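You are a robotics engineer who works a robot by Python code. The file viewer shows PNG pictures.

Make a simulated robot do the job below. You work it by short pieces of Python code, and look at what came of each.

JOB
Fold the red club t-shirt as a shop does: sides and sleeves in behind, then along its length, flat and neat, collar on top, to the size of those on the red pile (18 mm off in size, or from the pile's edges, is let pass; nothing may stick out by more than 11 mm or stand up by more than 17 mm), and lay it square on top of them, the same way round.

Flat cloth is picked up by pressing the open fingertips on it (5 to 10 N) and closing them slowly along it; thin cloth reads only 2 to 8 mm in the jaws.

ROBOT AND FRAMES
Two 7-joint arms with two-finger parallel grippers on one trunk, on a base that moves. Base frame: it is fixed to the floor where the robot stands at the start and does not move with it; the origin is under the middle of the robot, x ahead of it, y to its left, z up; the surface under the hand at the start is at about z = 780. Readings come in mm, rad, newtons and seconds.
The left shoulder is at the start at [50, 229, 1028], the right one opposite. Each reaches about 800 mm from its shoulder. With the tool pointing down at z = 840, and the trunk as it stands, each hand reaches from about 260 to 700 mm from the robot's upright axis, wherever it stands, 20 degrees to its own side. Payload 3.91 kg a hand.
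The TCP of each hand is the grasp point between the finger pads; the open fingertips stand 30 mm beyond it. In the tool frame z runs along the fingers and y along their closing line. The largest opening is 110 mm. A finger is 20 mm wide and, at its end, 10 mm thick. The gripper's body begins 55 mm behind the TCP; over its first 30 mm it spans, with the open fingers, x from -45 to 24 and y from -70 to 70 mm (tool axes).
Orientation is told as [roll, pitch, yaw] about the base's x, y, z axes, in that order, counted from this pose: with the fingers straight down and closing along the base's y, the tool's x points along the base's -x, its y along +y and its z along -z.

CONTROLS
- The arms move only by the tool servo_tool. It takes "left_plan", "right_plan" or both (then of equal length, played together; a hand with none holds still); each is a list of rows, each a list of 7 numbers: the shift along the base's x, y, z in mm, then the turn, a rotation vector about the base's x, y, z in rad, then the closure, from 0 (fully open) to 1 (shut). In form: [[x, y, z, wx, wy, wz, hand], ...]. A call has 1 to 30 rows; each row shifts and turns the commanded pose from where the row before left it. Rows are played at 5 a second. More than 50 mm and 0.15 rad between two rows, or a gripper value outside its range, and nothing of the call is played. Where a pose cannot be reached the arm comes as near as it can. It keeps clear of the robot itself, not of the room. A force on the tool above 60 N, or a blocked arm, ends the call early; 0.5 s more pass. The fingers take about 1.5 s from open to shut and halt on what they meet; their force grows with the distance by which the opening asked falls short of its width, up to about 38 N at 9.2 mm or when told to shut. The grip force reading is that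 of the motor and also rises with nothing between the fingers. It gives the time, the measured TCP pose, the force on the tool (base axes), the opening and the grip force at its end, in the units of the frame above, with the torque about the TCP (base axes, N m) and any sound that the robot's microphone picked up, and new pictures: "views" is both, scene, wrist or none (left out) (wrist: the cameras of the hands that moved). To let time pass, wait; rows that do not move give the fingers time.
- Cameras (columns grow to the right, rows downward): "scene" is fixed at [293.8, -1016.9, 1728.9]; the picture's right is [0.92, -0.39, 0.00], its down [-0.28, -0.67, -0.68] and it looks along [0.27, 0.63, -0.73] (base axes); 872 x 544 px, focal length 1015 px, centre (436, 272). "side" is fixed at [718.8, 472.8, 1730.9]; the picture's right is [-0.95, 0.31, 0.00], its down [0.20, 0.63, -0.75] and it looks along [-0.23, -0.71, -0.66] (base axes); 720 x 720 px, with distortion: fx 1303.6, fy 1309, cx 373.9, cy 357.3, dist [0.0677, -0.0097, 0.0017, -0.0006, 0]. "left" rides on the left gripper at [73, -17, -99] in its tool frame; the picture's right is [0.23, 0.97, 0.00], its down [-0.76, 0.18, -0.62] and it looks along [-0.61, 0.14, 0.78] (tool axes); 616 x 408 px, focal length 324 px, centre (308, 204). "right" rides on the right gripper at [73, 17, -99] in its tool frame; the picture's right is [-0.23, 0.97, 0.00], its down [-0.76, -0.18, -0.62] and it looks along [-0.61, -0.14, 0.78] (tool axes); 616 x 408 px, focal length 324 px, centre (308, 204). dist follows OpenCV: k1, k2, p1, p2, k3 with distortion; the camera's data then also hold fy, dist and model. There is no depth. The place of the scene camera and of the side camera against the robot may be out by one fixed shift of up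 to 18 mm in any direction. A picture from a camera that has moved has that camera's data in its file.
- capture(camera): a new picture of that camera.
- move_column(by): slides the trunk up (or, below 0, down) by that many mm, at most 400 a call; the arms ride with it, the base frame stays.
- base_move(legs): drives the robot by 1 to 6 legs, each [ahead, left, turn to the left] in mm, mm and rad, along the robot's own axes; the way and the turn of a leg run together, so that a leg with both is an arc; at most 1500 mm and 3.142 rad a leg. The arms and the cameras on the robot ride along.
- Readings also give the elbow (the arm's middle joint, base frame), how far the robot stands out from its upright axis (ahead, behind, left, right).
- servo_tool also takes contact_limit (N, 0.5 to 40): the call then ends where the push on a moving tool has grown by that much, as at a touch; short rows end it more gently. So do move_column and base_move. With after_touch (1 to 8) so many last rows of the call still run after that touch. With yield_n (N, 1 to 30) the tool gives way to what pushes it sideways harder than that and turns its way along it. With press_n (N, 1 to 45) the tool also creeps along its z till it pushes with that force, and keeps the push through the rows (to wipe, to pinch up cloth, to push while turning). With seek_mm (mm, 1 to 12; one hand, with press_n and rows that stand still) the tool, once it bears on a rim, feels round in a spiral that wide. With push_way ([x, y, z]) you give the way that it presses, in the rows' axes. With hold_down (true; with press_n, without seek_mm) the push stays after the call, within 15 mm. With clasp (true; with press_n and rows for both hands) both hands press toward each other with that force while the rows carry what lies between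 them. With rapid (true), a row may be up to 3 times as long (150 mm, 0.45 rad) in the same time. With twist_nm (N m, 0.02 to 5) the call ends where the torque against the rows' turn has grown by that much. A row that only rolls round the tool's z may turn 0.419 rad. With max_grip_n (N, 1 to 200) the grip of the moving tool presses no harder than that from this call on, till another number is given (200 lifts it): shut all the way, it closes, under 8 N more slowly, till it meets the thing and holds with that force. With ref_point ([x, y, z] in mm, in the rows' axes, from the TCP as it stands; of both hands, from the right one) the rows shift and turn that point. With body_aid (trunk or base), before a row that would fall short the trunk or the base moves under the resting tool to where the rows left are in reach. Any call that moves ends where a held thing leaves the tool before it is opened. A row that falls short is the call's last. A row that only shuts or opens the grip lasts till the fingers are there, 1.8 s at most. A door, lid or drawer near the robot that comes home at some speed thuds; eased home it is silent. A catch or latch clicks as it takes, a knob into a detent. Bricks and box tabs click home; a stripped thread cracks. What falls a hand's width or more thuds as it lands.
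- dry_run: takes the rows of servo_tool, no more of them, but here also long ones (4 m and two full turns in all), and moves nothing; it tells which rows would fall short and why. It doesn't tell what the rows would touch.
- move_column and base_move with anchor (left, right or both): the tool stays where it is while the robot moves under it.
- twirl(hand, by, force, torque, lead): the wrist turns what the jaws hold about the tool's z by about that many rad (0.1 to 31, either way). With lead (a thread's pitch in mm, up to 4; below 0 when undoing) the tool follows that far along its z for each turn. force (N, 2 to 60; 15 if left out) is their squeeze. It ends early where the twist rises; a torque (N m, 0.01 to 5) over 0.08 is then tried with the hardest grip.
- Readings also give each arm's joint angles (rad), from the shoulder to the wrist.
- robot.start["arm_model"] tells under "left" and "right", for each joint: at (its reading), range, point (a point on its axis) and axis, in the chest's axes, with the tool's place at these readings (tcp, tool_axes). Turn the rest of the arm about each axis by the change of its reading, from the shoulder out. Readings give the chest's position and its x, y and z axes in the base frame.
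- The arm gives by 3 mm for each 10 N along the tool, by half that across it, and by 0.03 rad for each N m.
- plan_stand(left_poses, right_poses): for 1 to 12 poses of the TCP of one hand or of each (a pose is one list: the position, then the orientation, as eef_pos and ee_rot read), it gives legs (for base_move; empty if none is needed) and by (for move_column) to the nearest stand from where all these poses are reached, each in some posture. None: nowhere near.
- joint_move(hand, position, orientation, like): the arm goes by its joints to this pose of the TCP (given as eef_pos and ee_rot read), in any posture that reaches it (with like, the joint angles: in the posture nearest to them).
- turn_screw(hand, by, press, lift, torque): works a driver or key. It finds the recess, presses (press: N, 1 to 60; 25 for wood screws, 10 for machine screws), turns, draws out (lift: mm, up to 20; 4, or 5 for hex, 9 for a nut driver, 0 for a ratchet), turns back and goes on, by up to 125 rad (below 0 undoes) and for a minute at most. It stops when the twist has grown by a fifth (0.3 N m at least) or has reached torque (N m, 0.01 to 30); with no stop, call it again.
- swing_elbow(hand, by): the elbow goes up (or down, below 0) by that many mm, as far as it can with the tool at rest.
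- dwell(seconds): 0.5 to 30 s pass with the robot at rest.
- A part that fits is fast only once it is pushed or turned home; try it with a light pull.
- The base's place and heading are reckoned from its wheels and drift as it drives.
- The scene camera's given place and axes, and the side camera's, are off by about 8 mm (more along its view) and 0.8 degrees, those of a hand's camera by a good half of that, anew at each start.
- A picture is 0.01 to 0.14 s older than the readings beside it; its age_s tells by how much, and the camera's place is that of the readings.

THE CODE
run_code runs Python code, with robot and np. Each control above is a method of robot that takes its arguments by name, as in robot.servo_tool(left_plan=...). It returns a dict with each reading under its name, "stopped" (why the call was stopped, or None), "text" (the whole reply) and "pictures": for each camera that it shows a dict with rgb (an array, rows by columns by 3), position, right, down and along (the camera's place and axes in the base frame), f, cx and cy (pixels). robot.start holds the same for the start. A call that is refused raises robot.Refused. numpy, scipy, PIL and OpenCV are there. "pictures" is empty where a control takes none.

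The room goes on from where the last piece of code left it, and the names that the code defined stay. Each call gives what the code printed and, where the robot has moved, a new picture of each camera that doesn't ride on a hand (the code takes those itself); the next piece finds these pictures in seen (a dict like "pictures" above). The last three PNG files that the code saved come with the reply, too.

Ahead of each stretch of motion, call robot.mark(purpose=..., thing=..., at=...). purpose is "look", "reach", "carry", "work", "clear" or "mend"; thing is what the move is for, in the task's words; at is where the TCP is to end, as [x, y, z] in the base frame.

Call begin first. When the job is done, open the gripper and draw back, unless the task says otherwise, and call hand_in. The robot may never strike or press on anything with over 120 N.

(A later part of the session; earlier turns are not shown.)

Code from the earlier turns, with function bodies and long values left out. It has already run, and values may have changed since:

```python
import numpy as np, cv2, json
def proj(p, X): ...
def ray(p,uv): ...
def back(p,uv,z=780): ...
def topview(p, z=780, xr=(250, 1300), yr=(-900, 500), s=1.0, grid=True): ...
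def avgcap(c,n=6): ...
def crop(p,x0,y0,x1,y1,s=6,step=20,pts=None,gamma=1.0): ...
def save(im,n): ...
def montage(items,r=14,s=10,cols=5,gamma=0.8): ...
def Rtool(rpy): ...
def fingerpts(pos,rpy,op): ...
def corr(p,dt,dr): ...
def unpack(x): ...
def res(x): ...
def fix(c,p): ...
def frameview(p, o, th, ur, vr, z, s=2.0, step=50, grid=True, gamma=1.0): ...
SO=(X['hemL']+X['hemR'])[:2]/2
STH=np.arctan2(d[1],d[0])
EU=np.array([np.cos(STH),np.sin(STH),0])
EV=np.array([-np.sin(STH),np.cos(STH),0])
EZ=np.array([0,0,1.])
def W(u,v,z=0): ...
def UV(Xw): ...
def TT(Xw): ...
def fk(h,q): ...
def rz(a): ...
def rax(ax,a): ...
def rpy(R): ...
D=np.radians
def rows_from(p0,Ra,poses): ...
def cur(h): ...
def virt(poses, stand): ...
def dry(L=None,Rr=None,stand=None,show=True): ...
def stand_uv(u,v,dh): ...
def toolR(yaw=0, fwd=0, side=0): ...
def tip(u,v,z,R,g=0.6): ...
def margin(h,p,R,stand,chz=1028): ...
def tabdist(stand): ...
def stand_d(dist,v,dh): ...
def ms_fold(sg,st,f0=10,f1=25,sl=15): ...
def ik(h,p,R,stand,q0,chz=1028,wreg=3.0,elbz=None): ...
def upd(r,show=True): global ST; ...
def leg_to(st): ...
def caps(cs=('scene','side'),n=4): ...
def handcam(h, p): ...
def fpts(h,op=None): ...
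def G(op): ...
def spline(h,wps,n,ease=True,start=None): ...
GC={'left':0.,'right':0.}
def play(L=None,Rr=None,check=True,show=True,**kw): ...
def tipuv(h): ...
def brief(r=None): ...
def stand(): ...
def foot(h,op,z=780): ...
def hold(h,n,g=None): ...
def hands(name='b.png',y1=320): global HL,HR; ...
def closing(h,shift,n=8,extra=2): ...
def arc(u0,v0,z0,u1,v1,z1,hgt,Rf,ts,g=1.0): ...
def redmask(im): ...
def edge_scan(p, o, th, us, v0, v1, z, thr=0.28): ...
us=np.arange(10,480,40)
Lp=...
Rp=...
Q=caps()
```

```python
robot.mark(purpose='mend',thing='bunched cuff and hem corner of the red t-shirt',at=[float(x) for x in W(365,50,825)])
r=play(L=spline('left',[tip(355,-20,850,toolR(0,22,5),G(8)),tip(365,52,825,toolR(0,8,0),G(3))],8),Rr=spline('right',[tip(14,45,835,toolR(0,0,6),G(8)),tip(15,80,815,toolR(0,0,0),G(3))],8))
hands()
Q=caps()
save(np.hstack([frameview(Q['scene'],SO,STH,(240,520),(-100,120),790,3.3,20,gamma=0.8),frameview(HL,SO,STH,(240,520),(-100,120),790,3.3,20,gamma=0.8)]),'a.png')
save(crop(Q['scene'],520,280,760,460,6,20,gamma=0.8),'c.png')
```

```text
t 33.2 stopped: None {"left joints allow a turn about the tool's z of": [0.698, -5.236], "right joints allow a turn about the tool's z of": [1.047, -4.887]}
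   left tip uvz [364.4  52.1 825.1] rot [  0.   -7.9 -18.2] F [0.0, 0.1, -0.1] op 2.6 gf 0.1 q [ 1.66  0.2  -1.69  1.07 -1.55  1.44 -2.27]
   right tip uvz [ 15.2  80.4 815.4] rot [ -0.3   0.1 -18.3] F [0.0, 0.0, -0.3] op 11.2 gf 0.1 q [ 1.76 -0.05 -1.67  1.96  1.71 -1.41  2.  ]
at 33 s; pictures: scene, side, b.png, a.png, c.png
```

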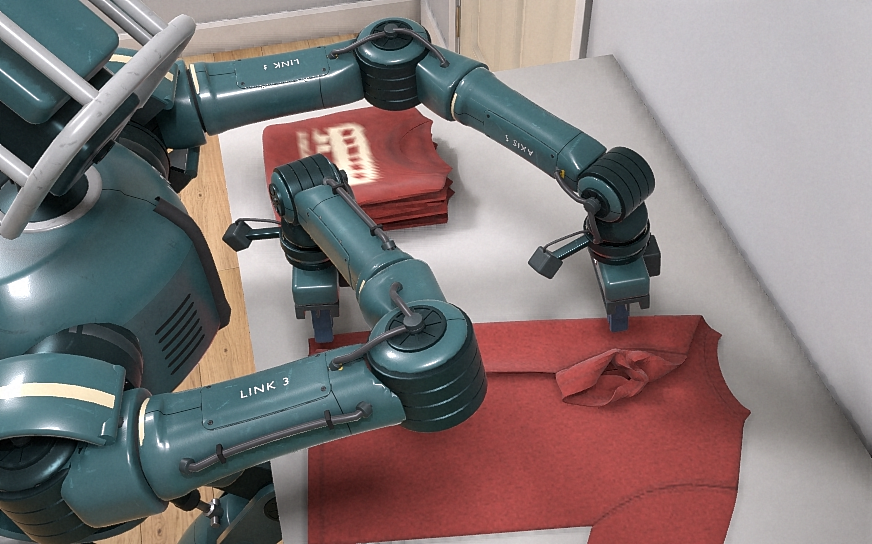

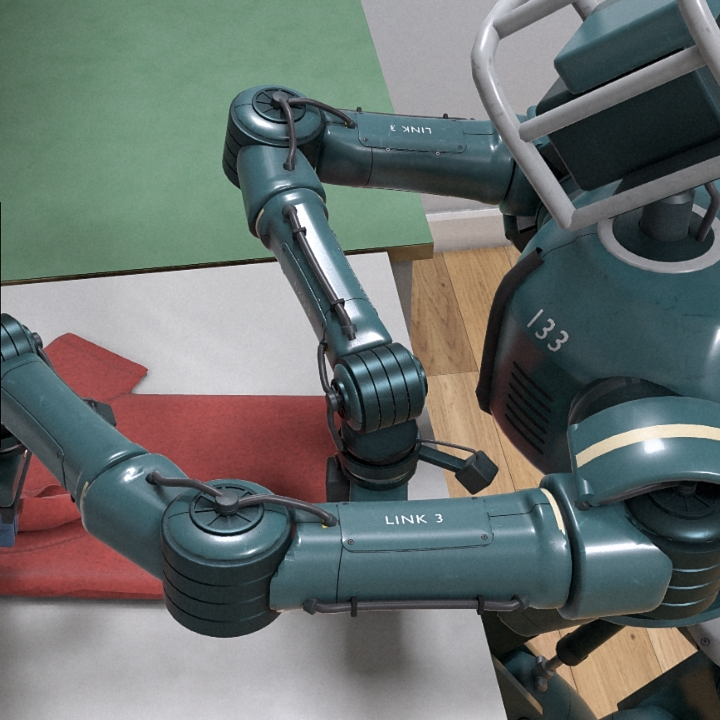

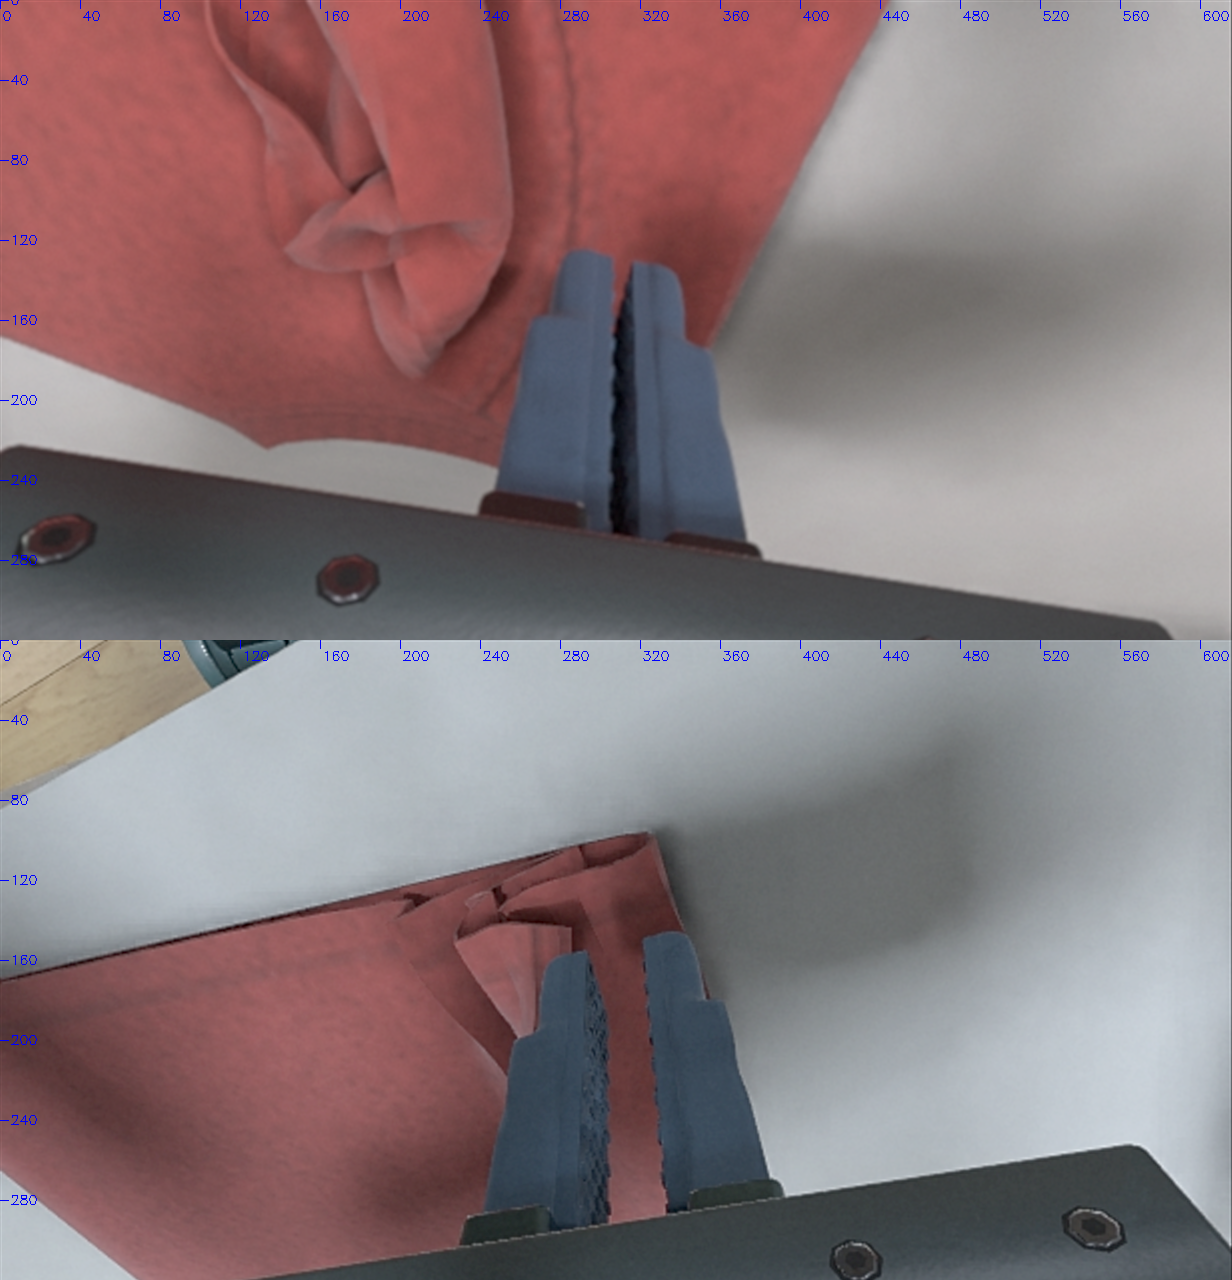

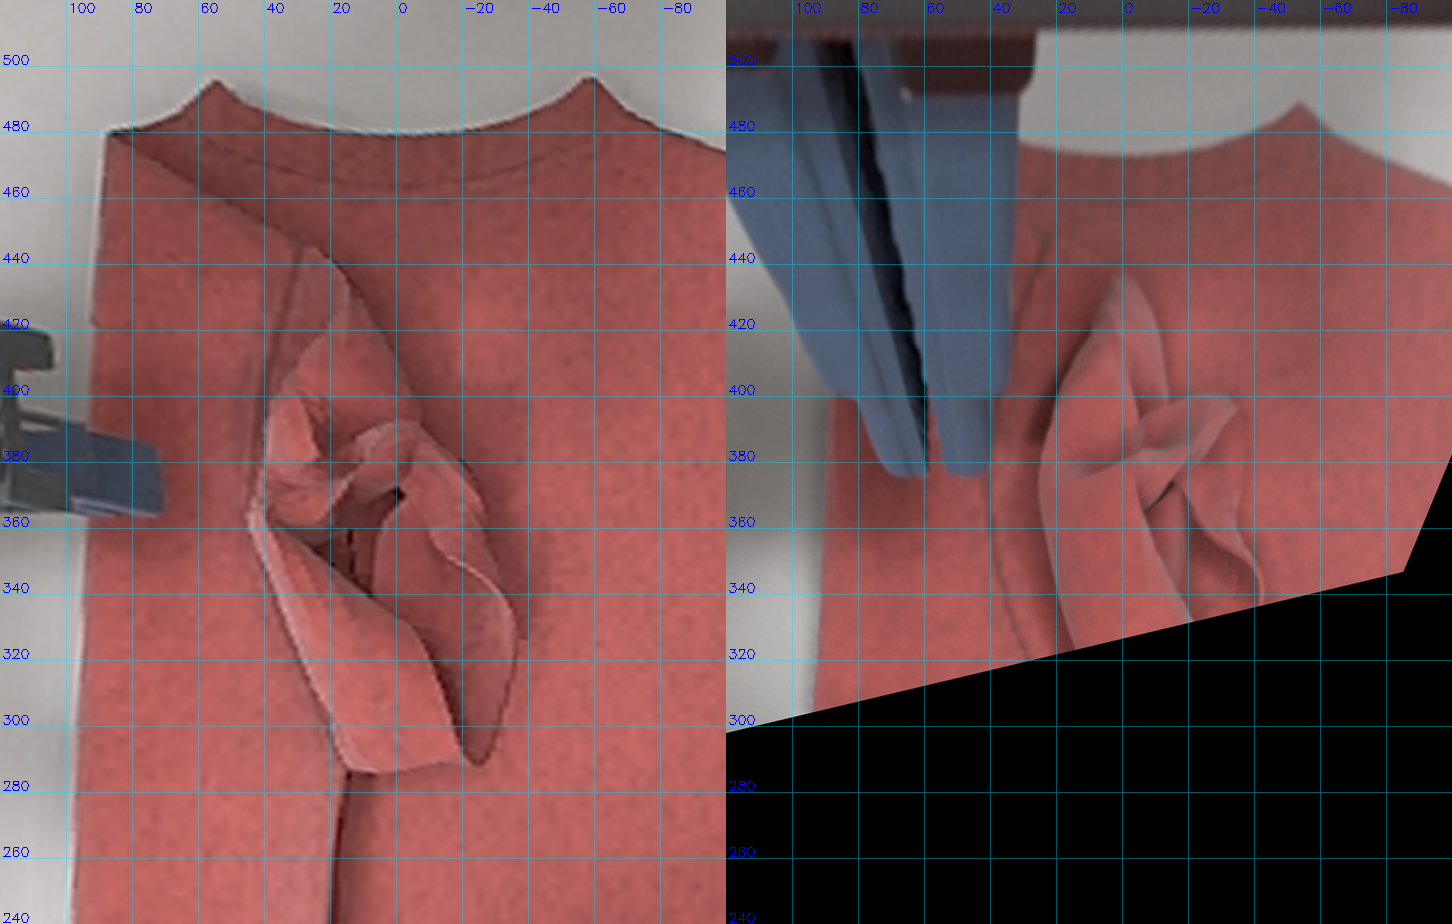

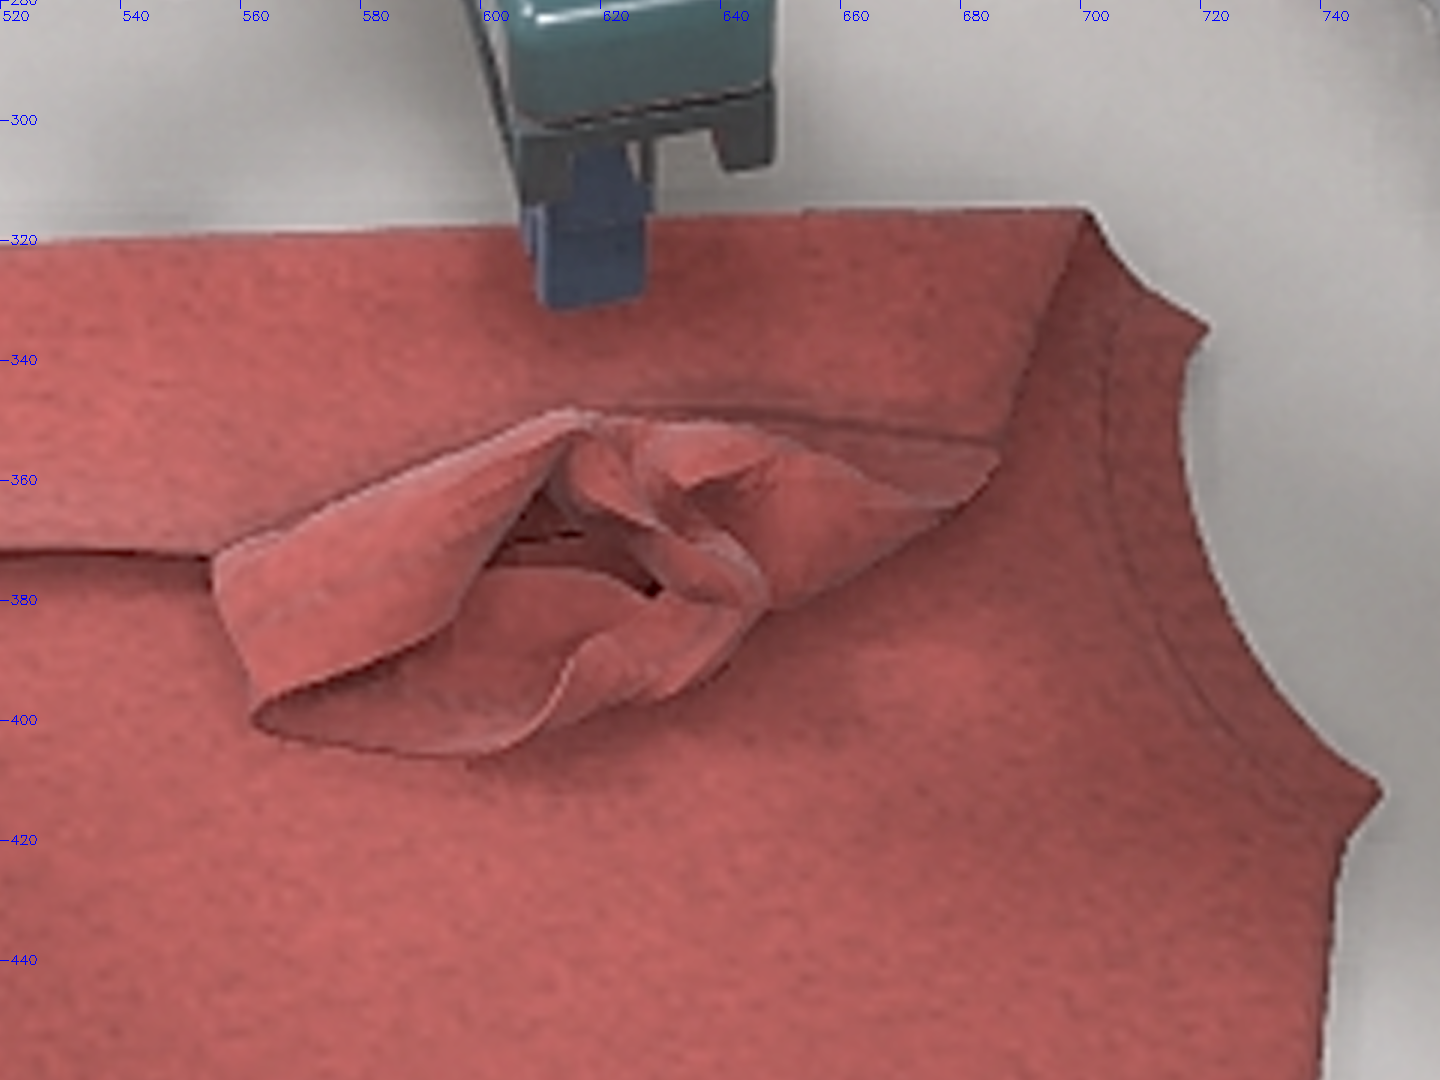

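```python
for uv in((286,143),(228,148),(324,96),(200,135),(258,197)):
    print(uv,[UV(back(HR,uv,z)).round() for z in(785,795,805)])
r=play(L=spline('left',[tip(374,49,797,toolR(0,8,0),1)],4),Rr=spline('right',[tip(13,85,795,toolR(0,0,0),1)],4))
r=play(L=hold('left',5),Rr=hold('right',5),press_n=3,check=False)
hands()
```

```text
(286, 143) [array([ 14.,  66., 785.]), array([  9.,  68., 795.]), array([  4.,  70., 805.])]
(228, 148) [array([  9.,  34., 785.]), array([  5.,  38., 795.]), array([  0.,  42., 805.])]
(324, 96) [array([ -7.,  92., 785.]), array([-10.,  92., 795.]), array([-14.,  92., 805.])]
(200, 135) [array([ -2.,  22., 785.]), array([ -6.,  27., 795.]), array([ -9.,  32., 805.])]
(258, 197) [array([ 46.,  39., 785.]), array([ 39.,  43., 795.]), array([ 32.,  46., 805.])]
t 34.5 stopped: None {"left joints allow a turn about the tool's z of": [0.698, -5.236], "right joints allow a turn about the tool's z of": [1.047, -4.887]}
   left tip uvz [374.   48.9 796.9] rot [  0.   -7.9 -18.2] F [0.0, 0.3, -0.6] op 0.0 gf 29.9 q [ 1.61  0.16 -1.71  1.   -1.57  1.39 -2.3 ]
   right tip uvz [ 13.2  85.1 794.7] rot [  0.2   0.1 -18.3] F [0.0, -0.2, -0.1] op 0.0 gf 29.6 q [ 1.72 -0.07 -1.71  1.96  1.66 -1.37  2.01]
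t 35.9 stopped: None {'left_mean force': [0.01, 0.15, -0.63], 'right_mean force': [-0.04, 0.05, -0.02], "left joints allow a turn about the tool's z of": [0.698, -5.236], "right joints allow a turn about the tool's z of": [1.396, -4.887]}
   left tip uvz [374.9  48.8 789.8] rot [  0.   -7.9 -18.1] F [0.0, 0.2, 0.0] op 0.0 gf 29.6 q [ 1.6   0.16 -1.71  0.98 -1.57  1.38 -2.3 ]
   right tip uvz [ 12.9  85.3 789.1] rot [  0.2   0.1 -18.3] F [0.1, 0.0, 0.0] op 0.0 gf 29.9 q [ 1.71 -0.08 -1.72  1.96  1.64 -1.36  2.01]
at 36 s; pictures: scene, side, b.png
```

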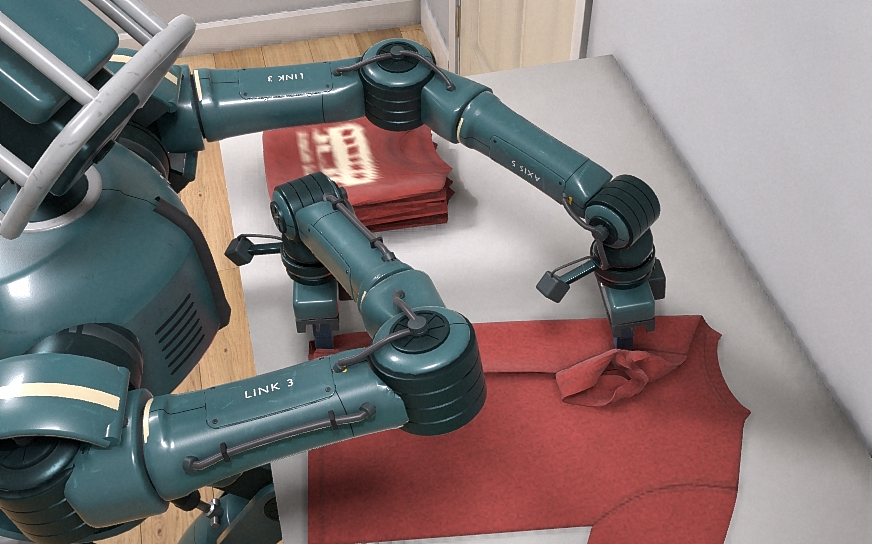

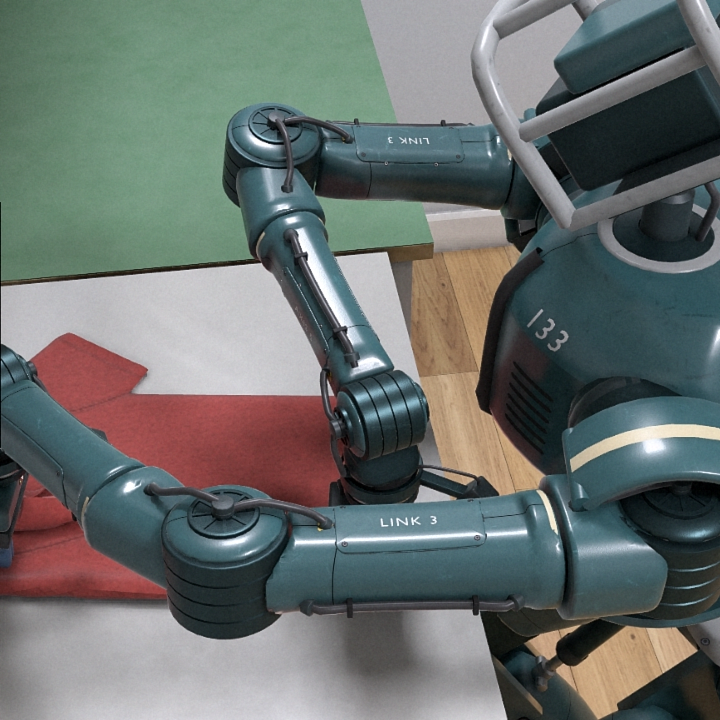

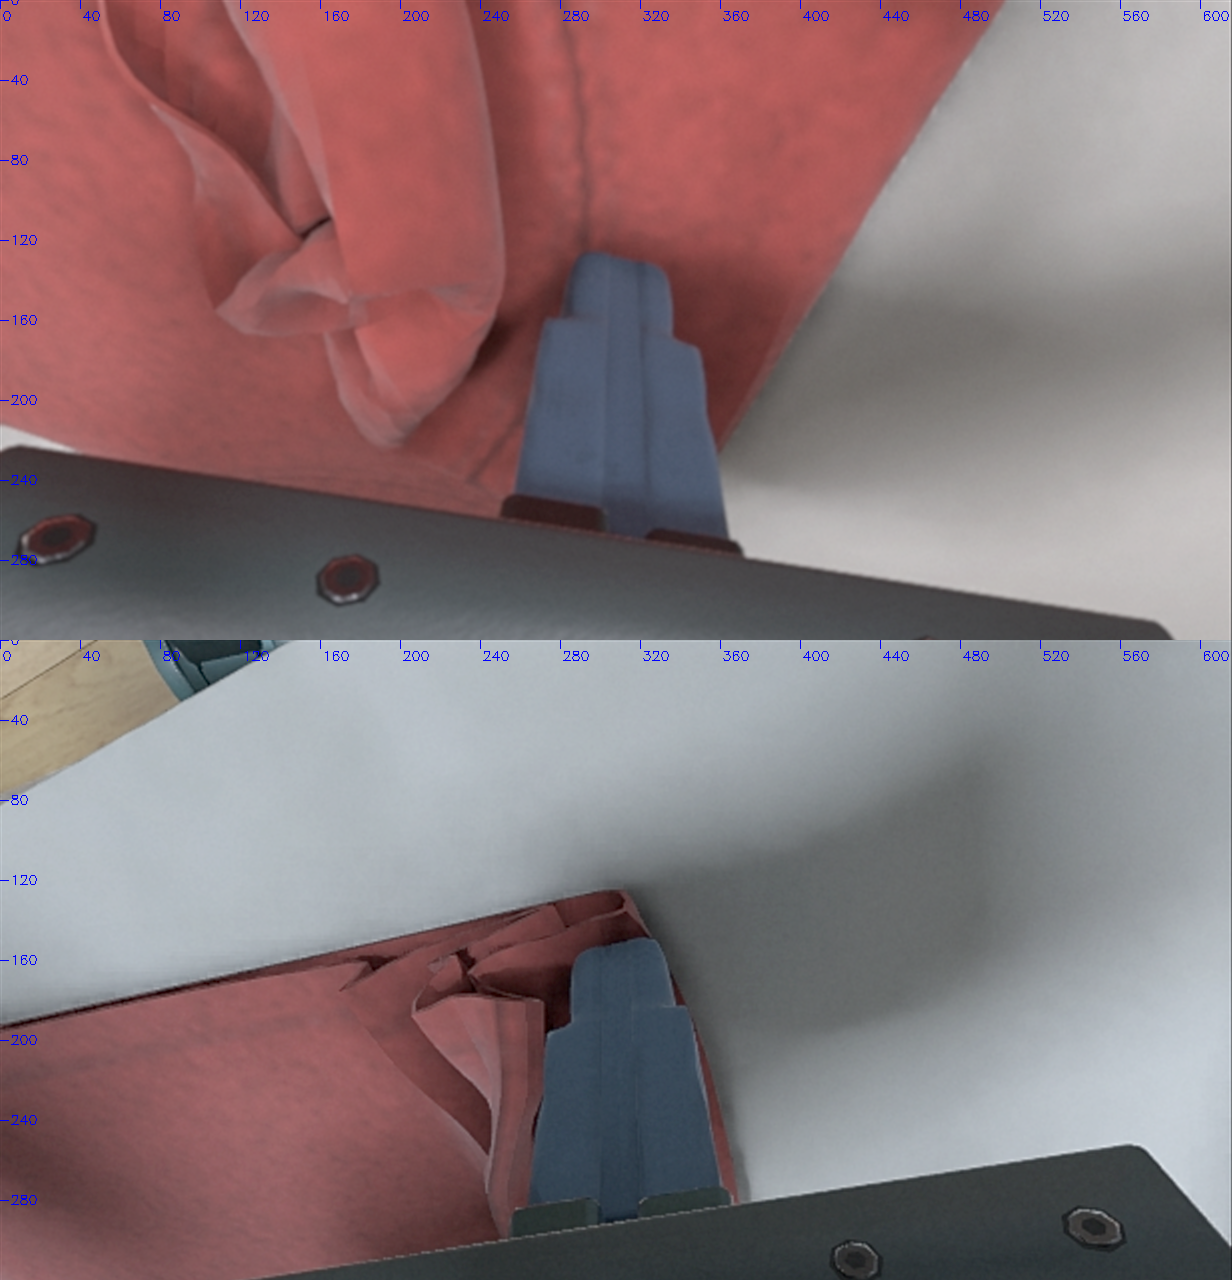

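```python
def spread(h,op0,op1,dirv,n,pre=0,lead=1):
    # one finger stays, the other travels along dirv
    p,R=cur(h); out=[(p,R,G(op0))]*pre
    for i in range(n+lead):
        fa=min(1,(i+1)/n); fg=min(1,max(0,(i+1-lead)/n))
        out.append((p+np.asarray(dirv)*(op1-op0)/2*fa,R,G(op0+(op1-op0)*fg)))
    return out
r=play(L=hold('left',4),Rr=hold('right',4),press_n=3,check=False)
r=play(L=spread('left',0,64,-EV,10),Rr=spread('right',0,44,-EV,10),press_n=3,check=False)
hands()
Q=caps()
save(crop(Q['scene'],520,280,760,460,6,20,gamma=0.8),'c.png')
```

```text
t 37.2 stopped: None {'left_mean force': [-0.41, 0.46, 2.15], 'right_mean force': [0.14, 0.02, 0.13], "left joints allow a turn about the tool's z of": [0.698, -5.236], "right joints allow a turn about the tool's z of": [1.222, -4.887]}
   left tip uvz [375.   49.  788.4] rot [ -0.1  -7.9 -18.2] F [-0.3, 0.2, 3.2] op 0.0 gf 29.0 q [ 1.6   0.16 -1.71  0.98 -1.58  1.38 -2.31]
   right tip uvz [ 12.6  85.2 785.5] rot [  0.2   0.1 -18.3] F [0.3, 0.2, 0.3] op 0.0 gf 29.6 q [ 1.7  -0.08 -1.73  1.96  1.63 -1.36  2.01]
t 39.8 stopped: None {"left joints allow a turn about the tool's z of": [0.698, -5.236], "right joints allow a turn about the tool's z of": [1.396, -4.887]}
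   left tip uvz [375.2  17.9 788.6] rot [  0.1  -8.3 -17.7] F [0.5, 1.7, 3.2] op 63.7 gf 0.1 q [ 1.59  0.06 -1.71  0.9  -1.58  1.38 -2.28]
   right tip uvz [ 12.2  63.5 783.1] rot [ -0.2  -0.3 -18.1] F [0.9, 0.8, 2.2] op 44.2 gf 0.0 q [ 1.71 -0.02 -1.74  2.03  1.62 -1.36  2.03]
at 40 s; pictures: scene, side, b.png, c.png
```

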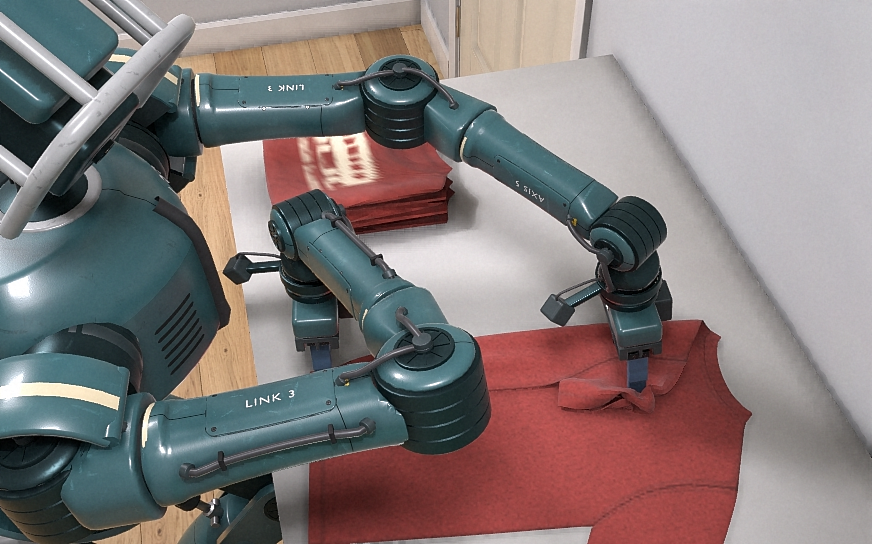

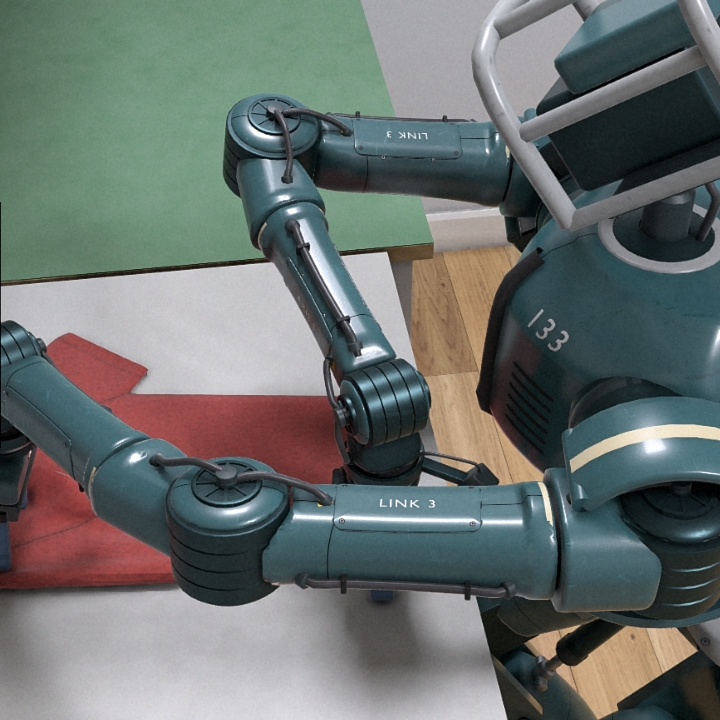

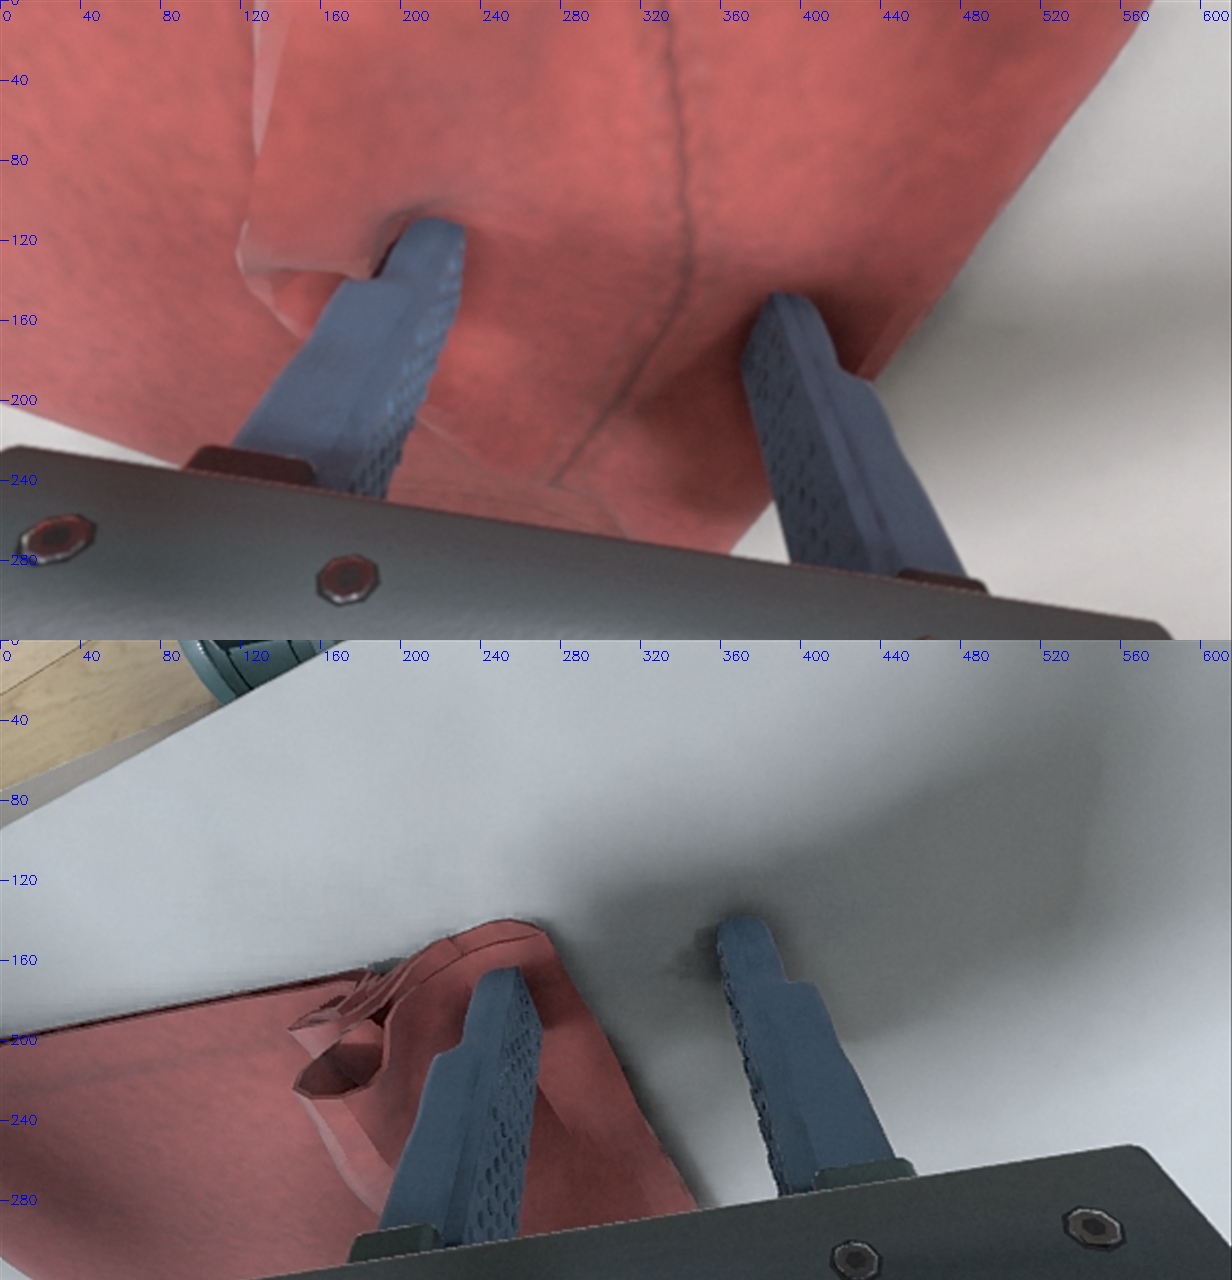

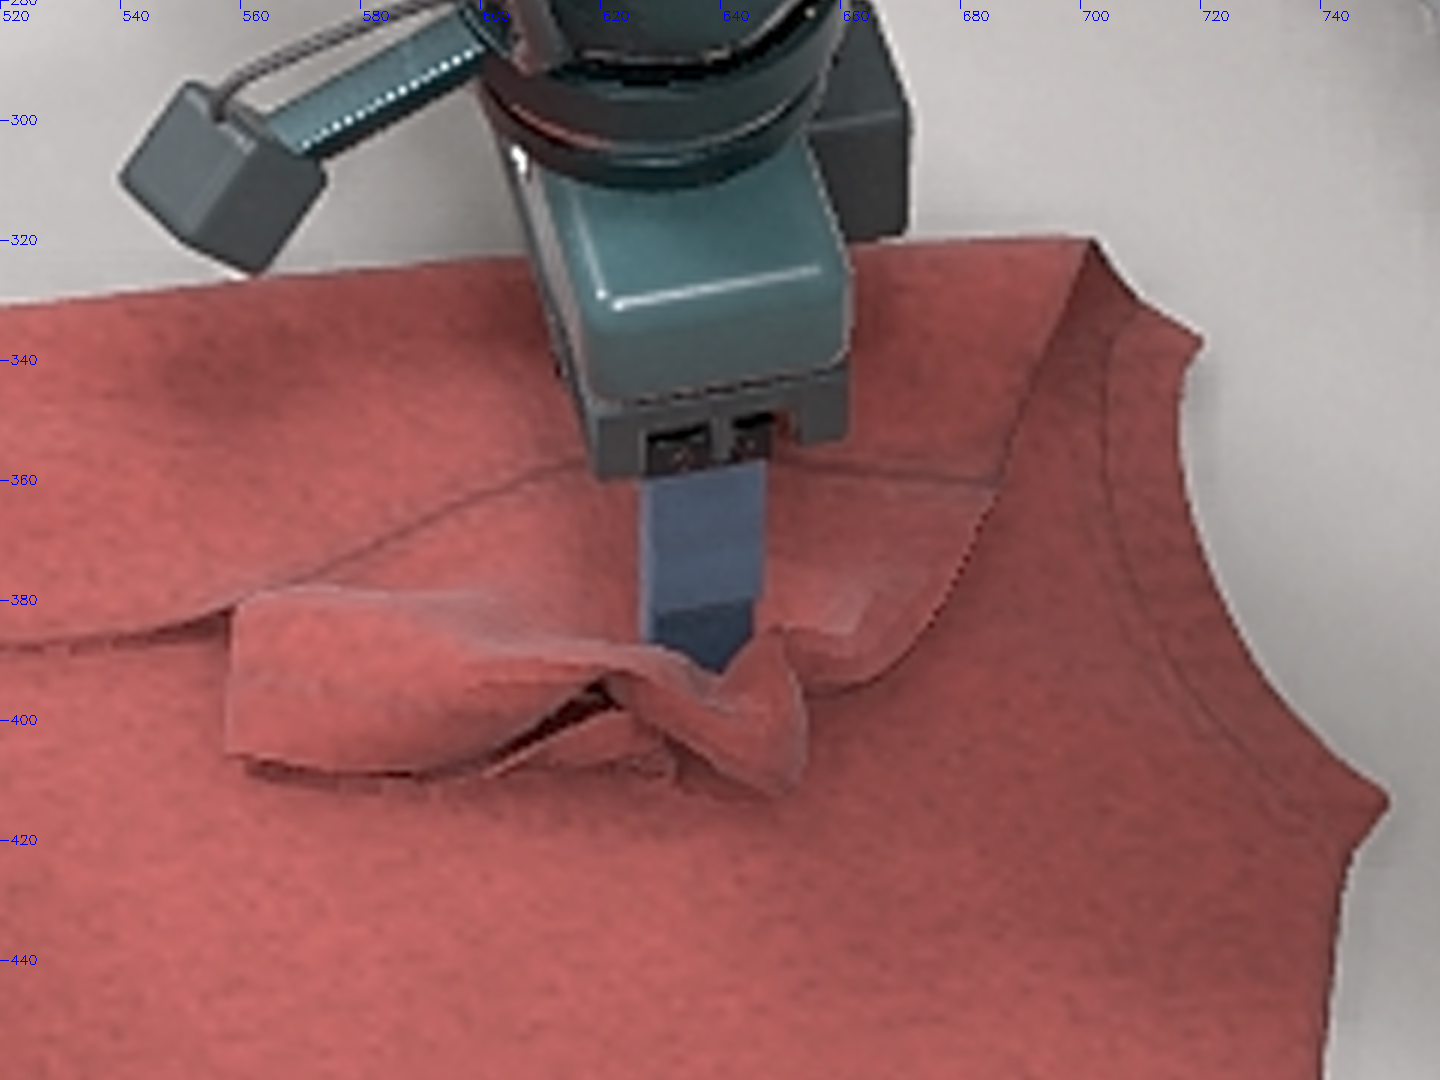

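```python
print(us)
print('scene',edge_scan(Q['scene'],SO,STH,us,170,20,786.5)); print('side ',edge_scan(Q['side'],SO,STH,us,170,20,786.5))
print('right edge',edge_scan(Q['scene'],SO,STH,us,-190,-100,780),edge_scan(Q['side'],SO,STH,us,-190,-100,780))
save(np.hstack([frameview(Q['scene'],SO,STH,(-30,530),(-120,160),786,2.3,20),frameview(Q['side'],SO,STH,(-30,530),(-120,160),786,2.3,20)]),'a.png')
save(np.hstack([frameview(HR,SO,STH,(-30,130),(-40,130),785,4,20,gamma=0.7),frameview(HL,SO,STH,(310,470),(-60,110),789,4,20,gamma=0.7)]),'c.png')
```

```text
[ 10  50  90 130 170 210 250 290 330 370 410 450]
scene [   nan 131.75    nan    nan    nan  81.    84.    85.75  87.75 131.    35.    84.25]
side  [  nan   nan   nan   nan   nan 81.25 84.25 86.5  87.5  80.     nan   nan]
right edge [-175.25 -177.75 -177.75 -178.75 -179.   -179.   -179.   -190.   -190.   -190.   -190.   -165.  ] [    nan     nan -177.25 -177.5  -177.75 -177.75 -178.   -190.   -190.       nan     nan     nan]
at 40 s; pictures: a.png, c.png
```

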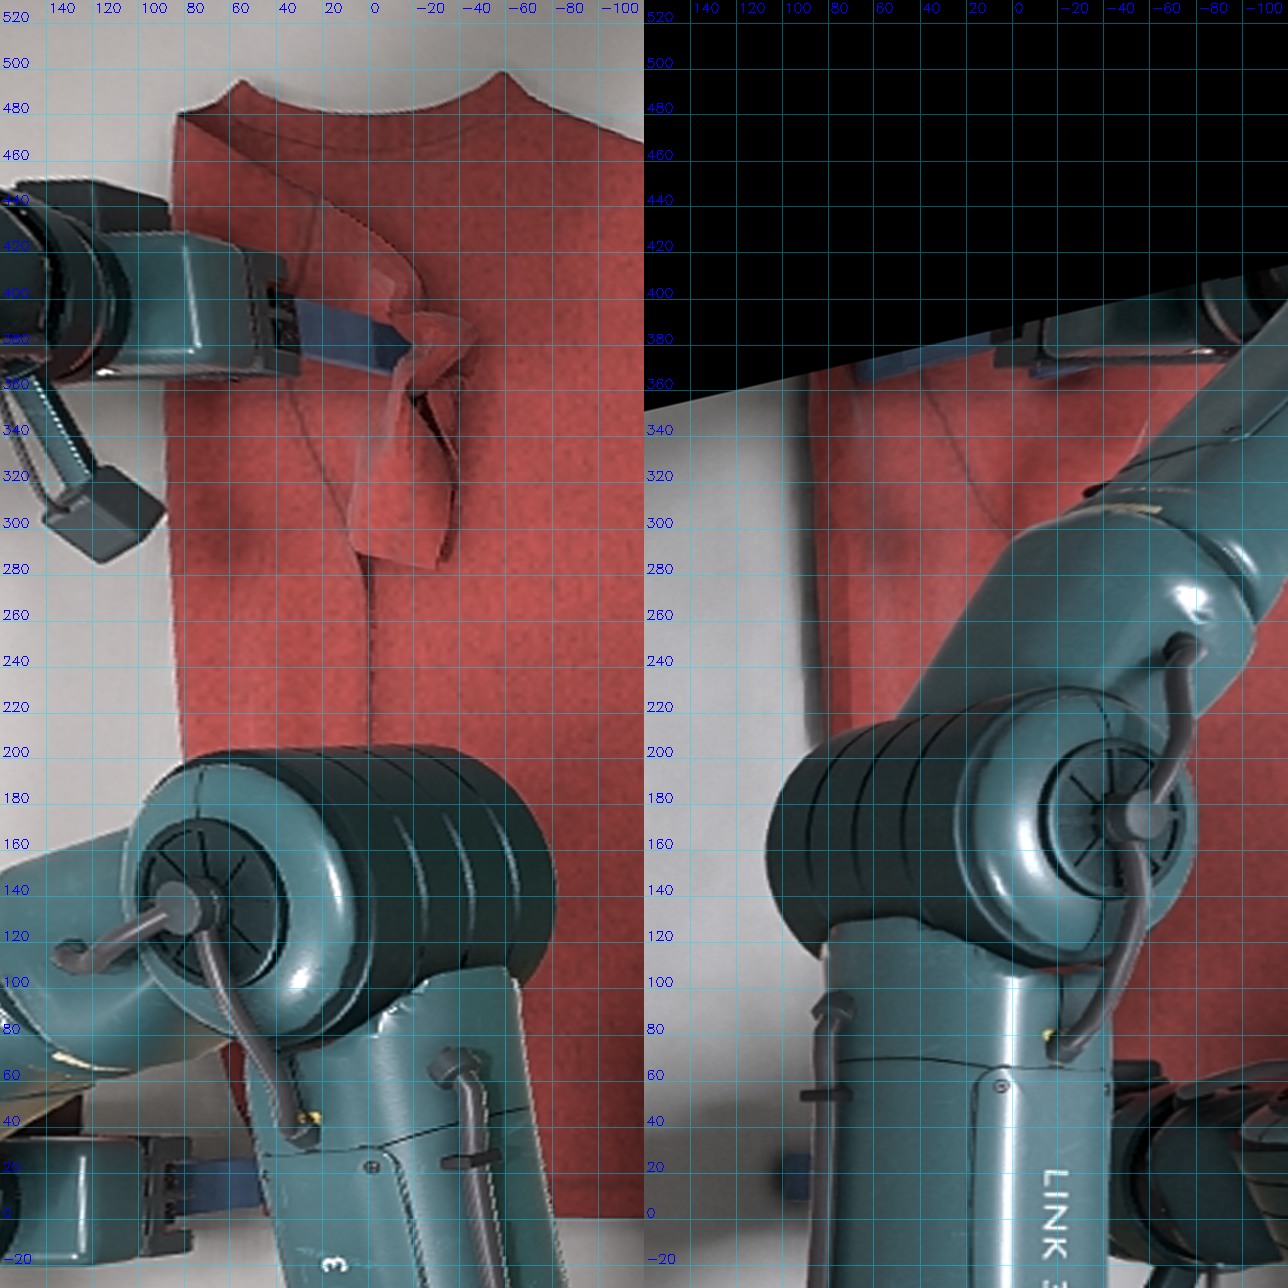

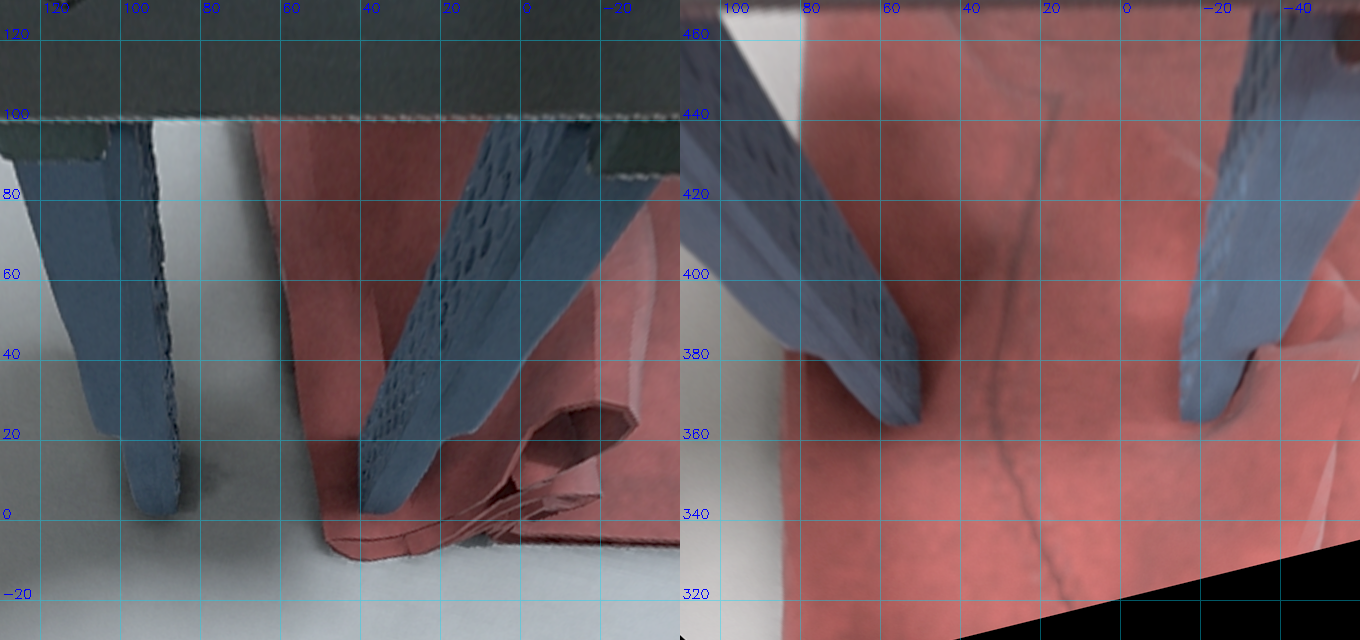

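```python
p,R=cur('left'); tp=p+30*R[:,2]; R2=rax(EU,D(-1.2))@R
Lp=[(tp+EZ*0.6-30*R2[:,2],R2,G(64))]*2
for i in range(11):
    fa=min(1,(i+1)/10); fg=min(1,i/10)
    Lp.append((tp+EZ*(0.6+0.4*fa)-EV*23*fa-30*R2[:,2],R2,G(64+46*fg)))
p,R=cur('right'); Rp=[(p+(EV*49+EU*2)*min(1,max(0,(i)/12)),R,GC['right']) for i in range(13)]
r=play(L=Lp,Rr=Rp,press_n=4,check=False)
hands()
Q=caps()
print('scene',edge_scan(Q['scene'],SO,STH,us,170,20,786.5)); print('side ',edge_scan(Q['side'],SO,STH,us,170,20,786.5))
print('right edge',edge_scan(Q['scene'],SO,STH,us,-190,-100,780),edge_scan(Q['side'],SO,STH,us,-190,-100,780))
save(crop(Q['scene'],520,280,760,460,6,20,gamma=0.8),'c.png')
save(np.hstack([frameview(HR,SO,STH,(-30,130),(-10,160),785,4,20,gamma=0.7),frameview(HL,SO,STH,(310,470),(-80,110),789,4,20,gamma=0.7)]),'a.png')
```

```text
t 42.9 stopped: None {"left joints allow a turn about the tool's z of": [0.698, -5.236], "right joints allow a turn about the tool's z of": [1.047, -4.887]}
   left tip uvz [375.6  -5.3 789.7] rot [ -0.9  -8.3 -17.8] F [0.2, 1.0, 3.8] op 109.8 gf 0.0 q [ 1.59  0.   -1.7   0.83 -1.57  1.38 -2.29]
   right tip uvz [ 14.5 110.7 782.7] rot [ -0.5  -0.2 -18.2] F [-0.2, -1.5, 2.7] op 44.5 gf 0.3 q [ 1.69 -0.16 -1.73  1.85  1.64 -1.38  1.99]
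scene [   nan    nan    nan    nan    nan  88.75  87.    85.5   85.   107.75  22.    77.75]
side  [   nan 101.    93.75  92.    90.    88.25  85.75  85.25  86.25  80.      nan    nan]
right edge [-175.25 -178.25 -178.25 -179.   -179.5  -179.5  -179.25 -190.   -190.   -190.   -190.   -164.5 ] [    nan     nan -177.25 -178.   -178.25 -178.75 -178.5  -190.       nan -120.25     nan     nan]
at 43 s; pictures: scene, side, b.png, c.png, a.png
```

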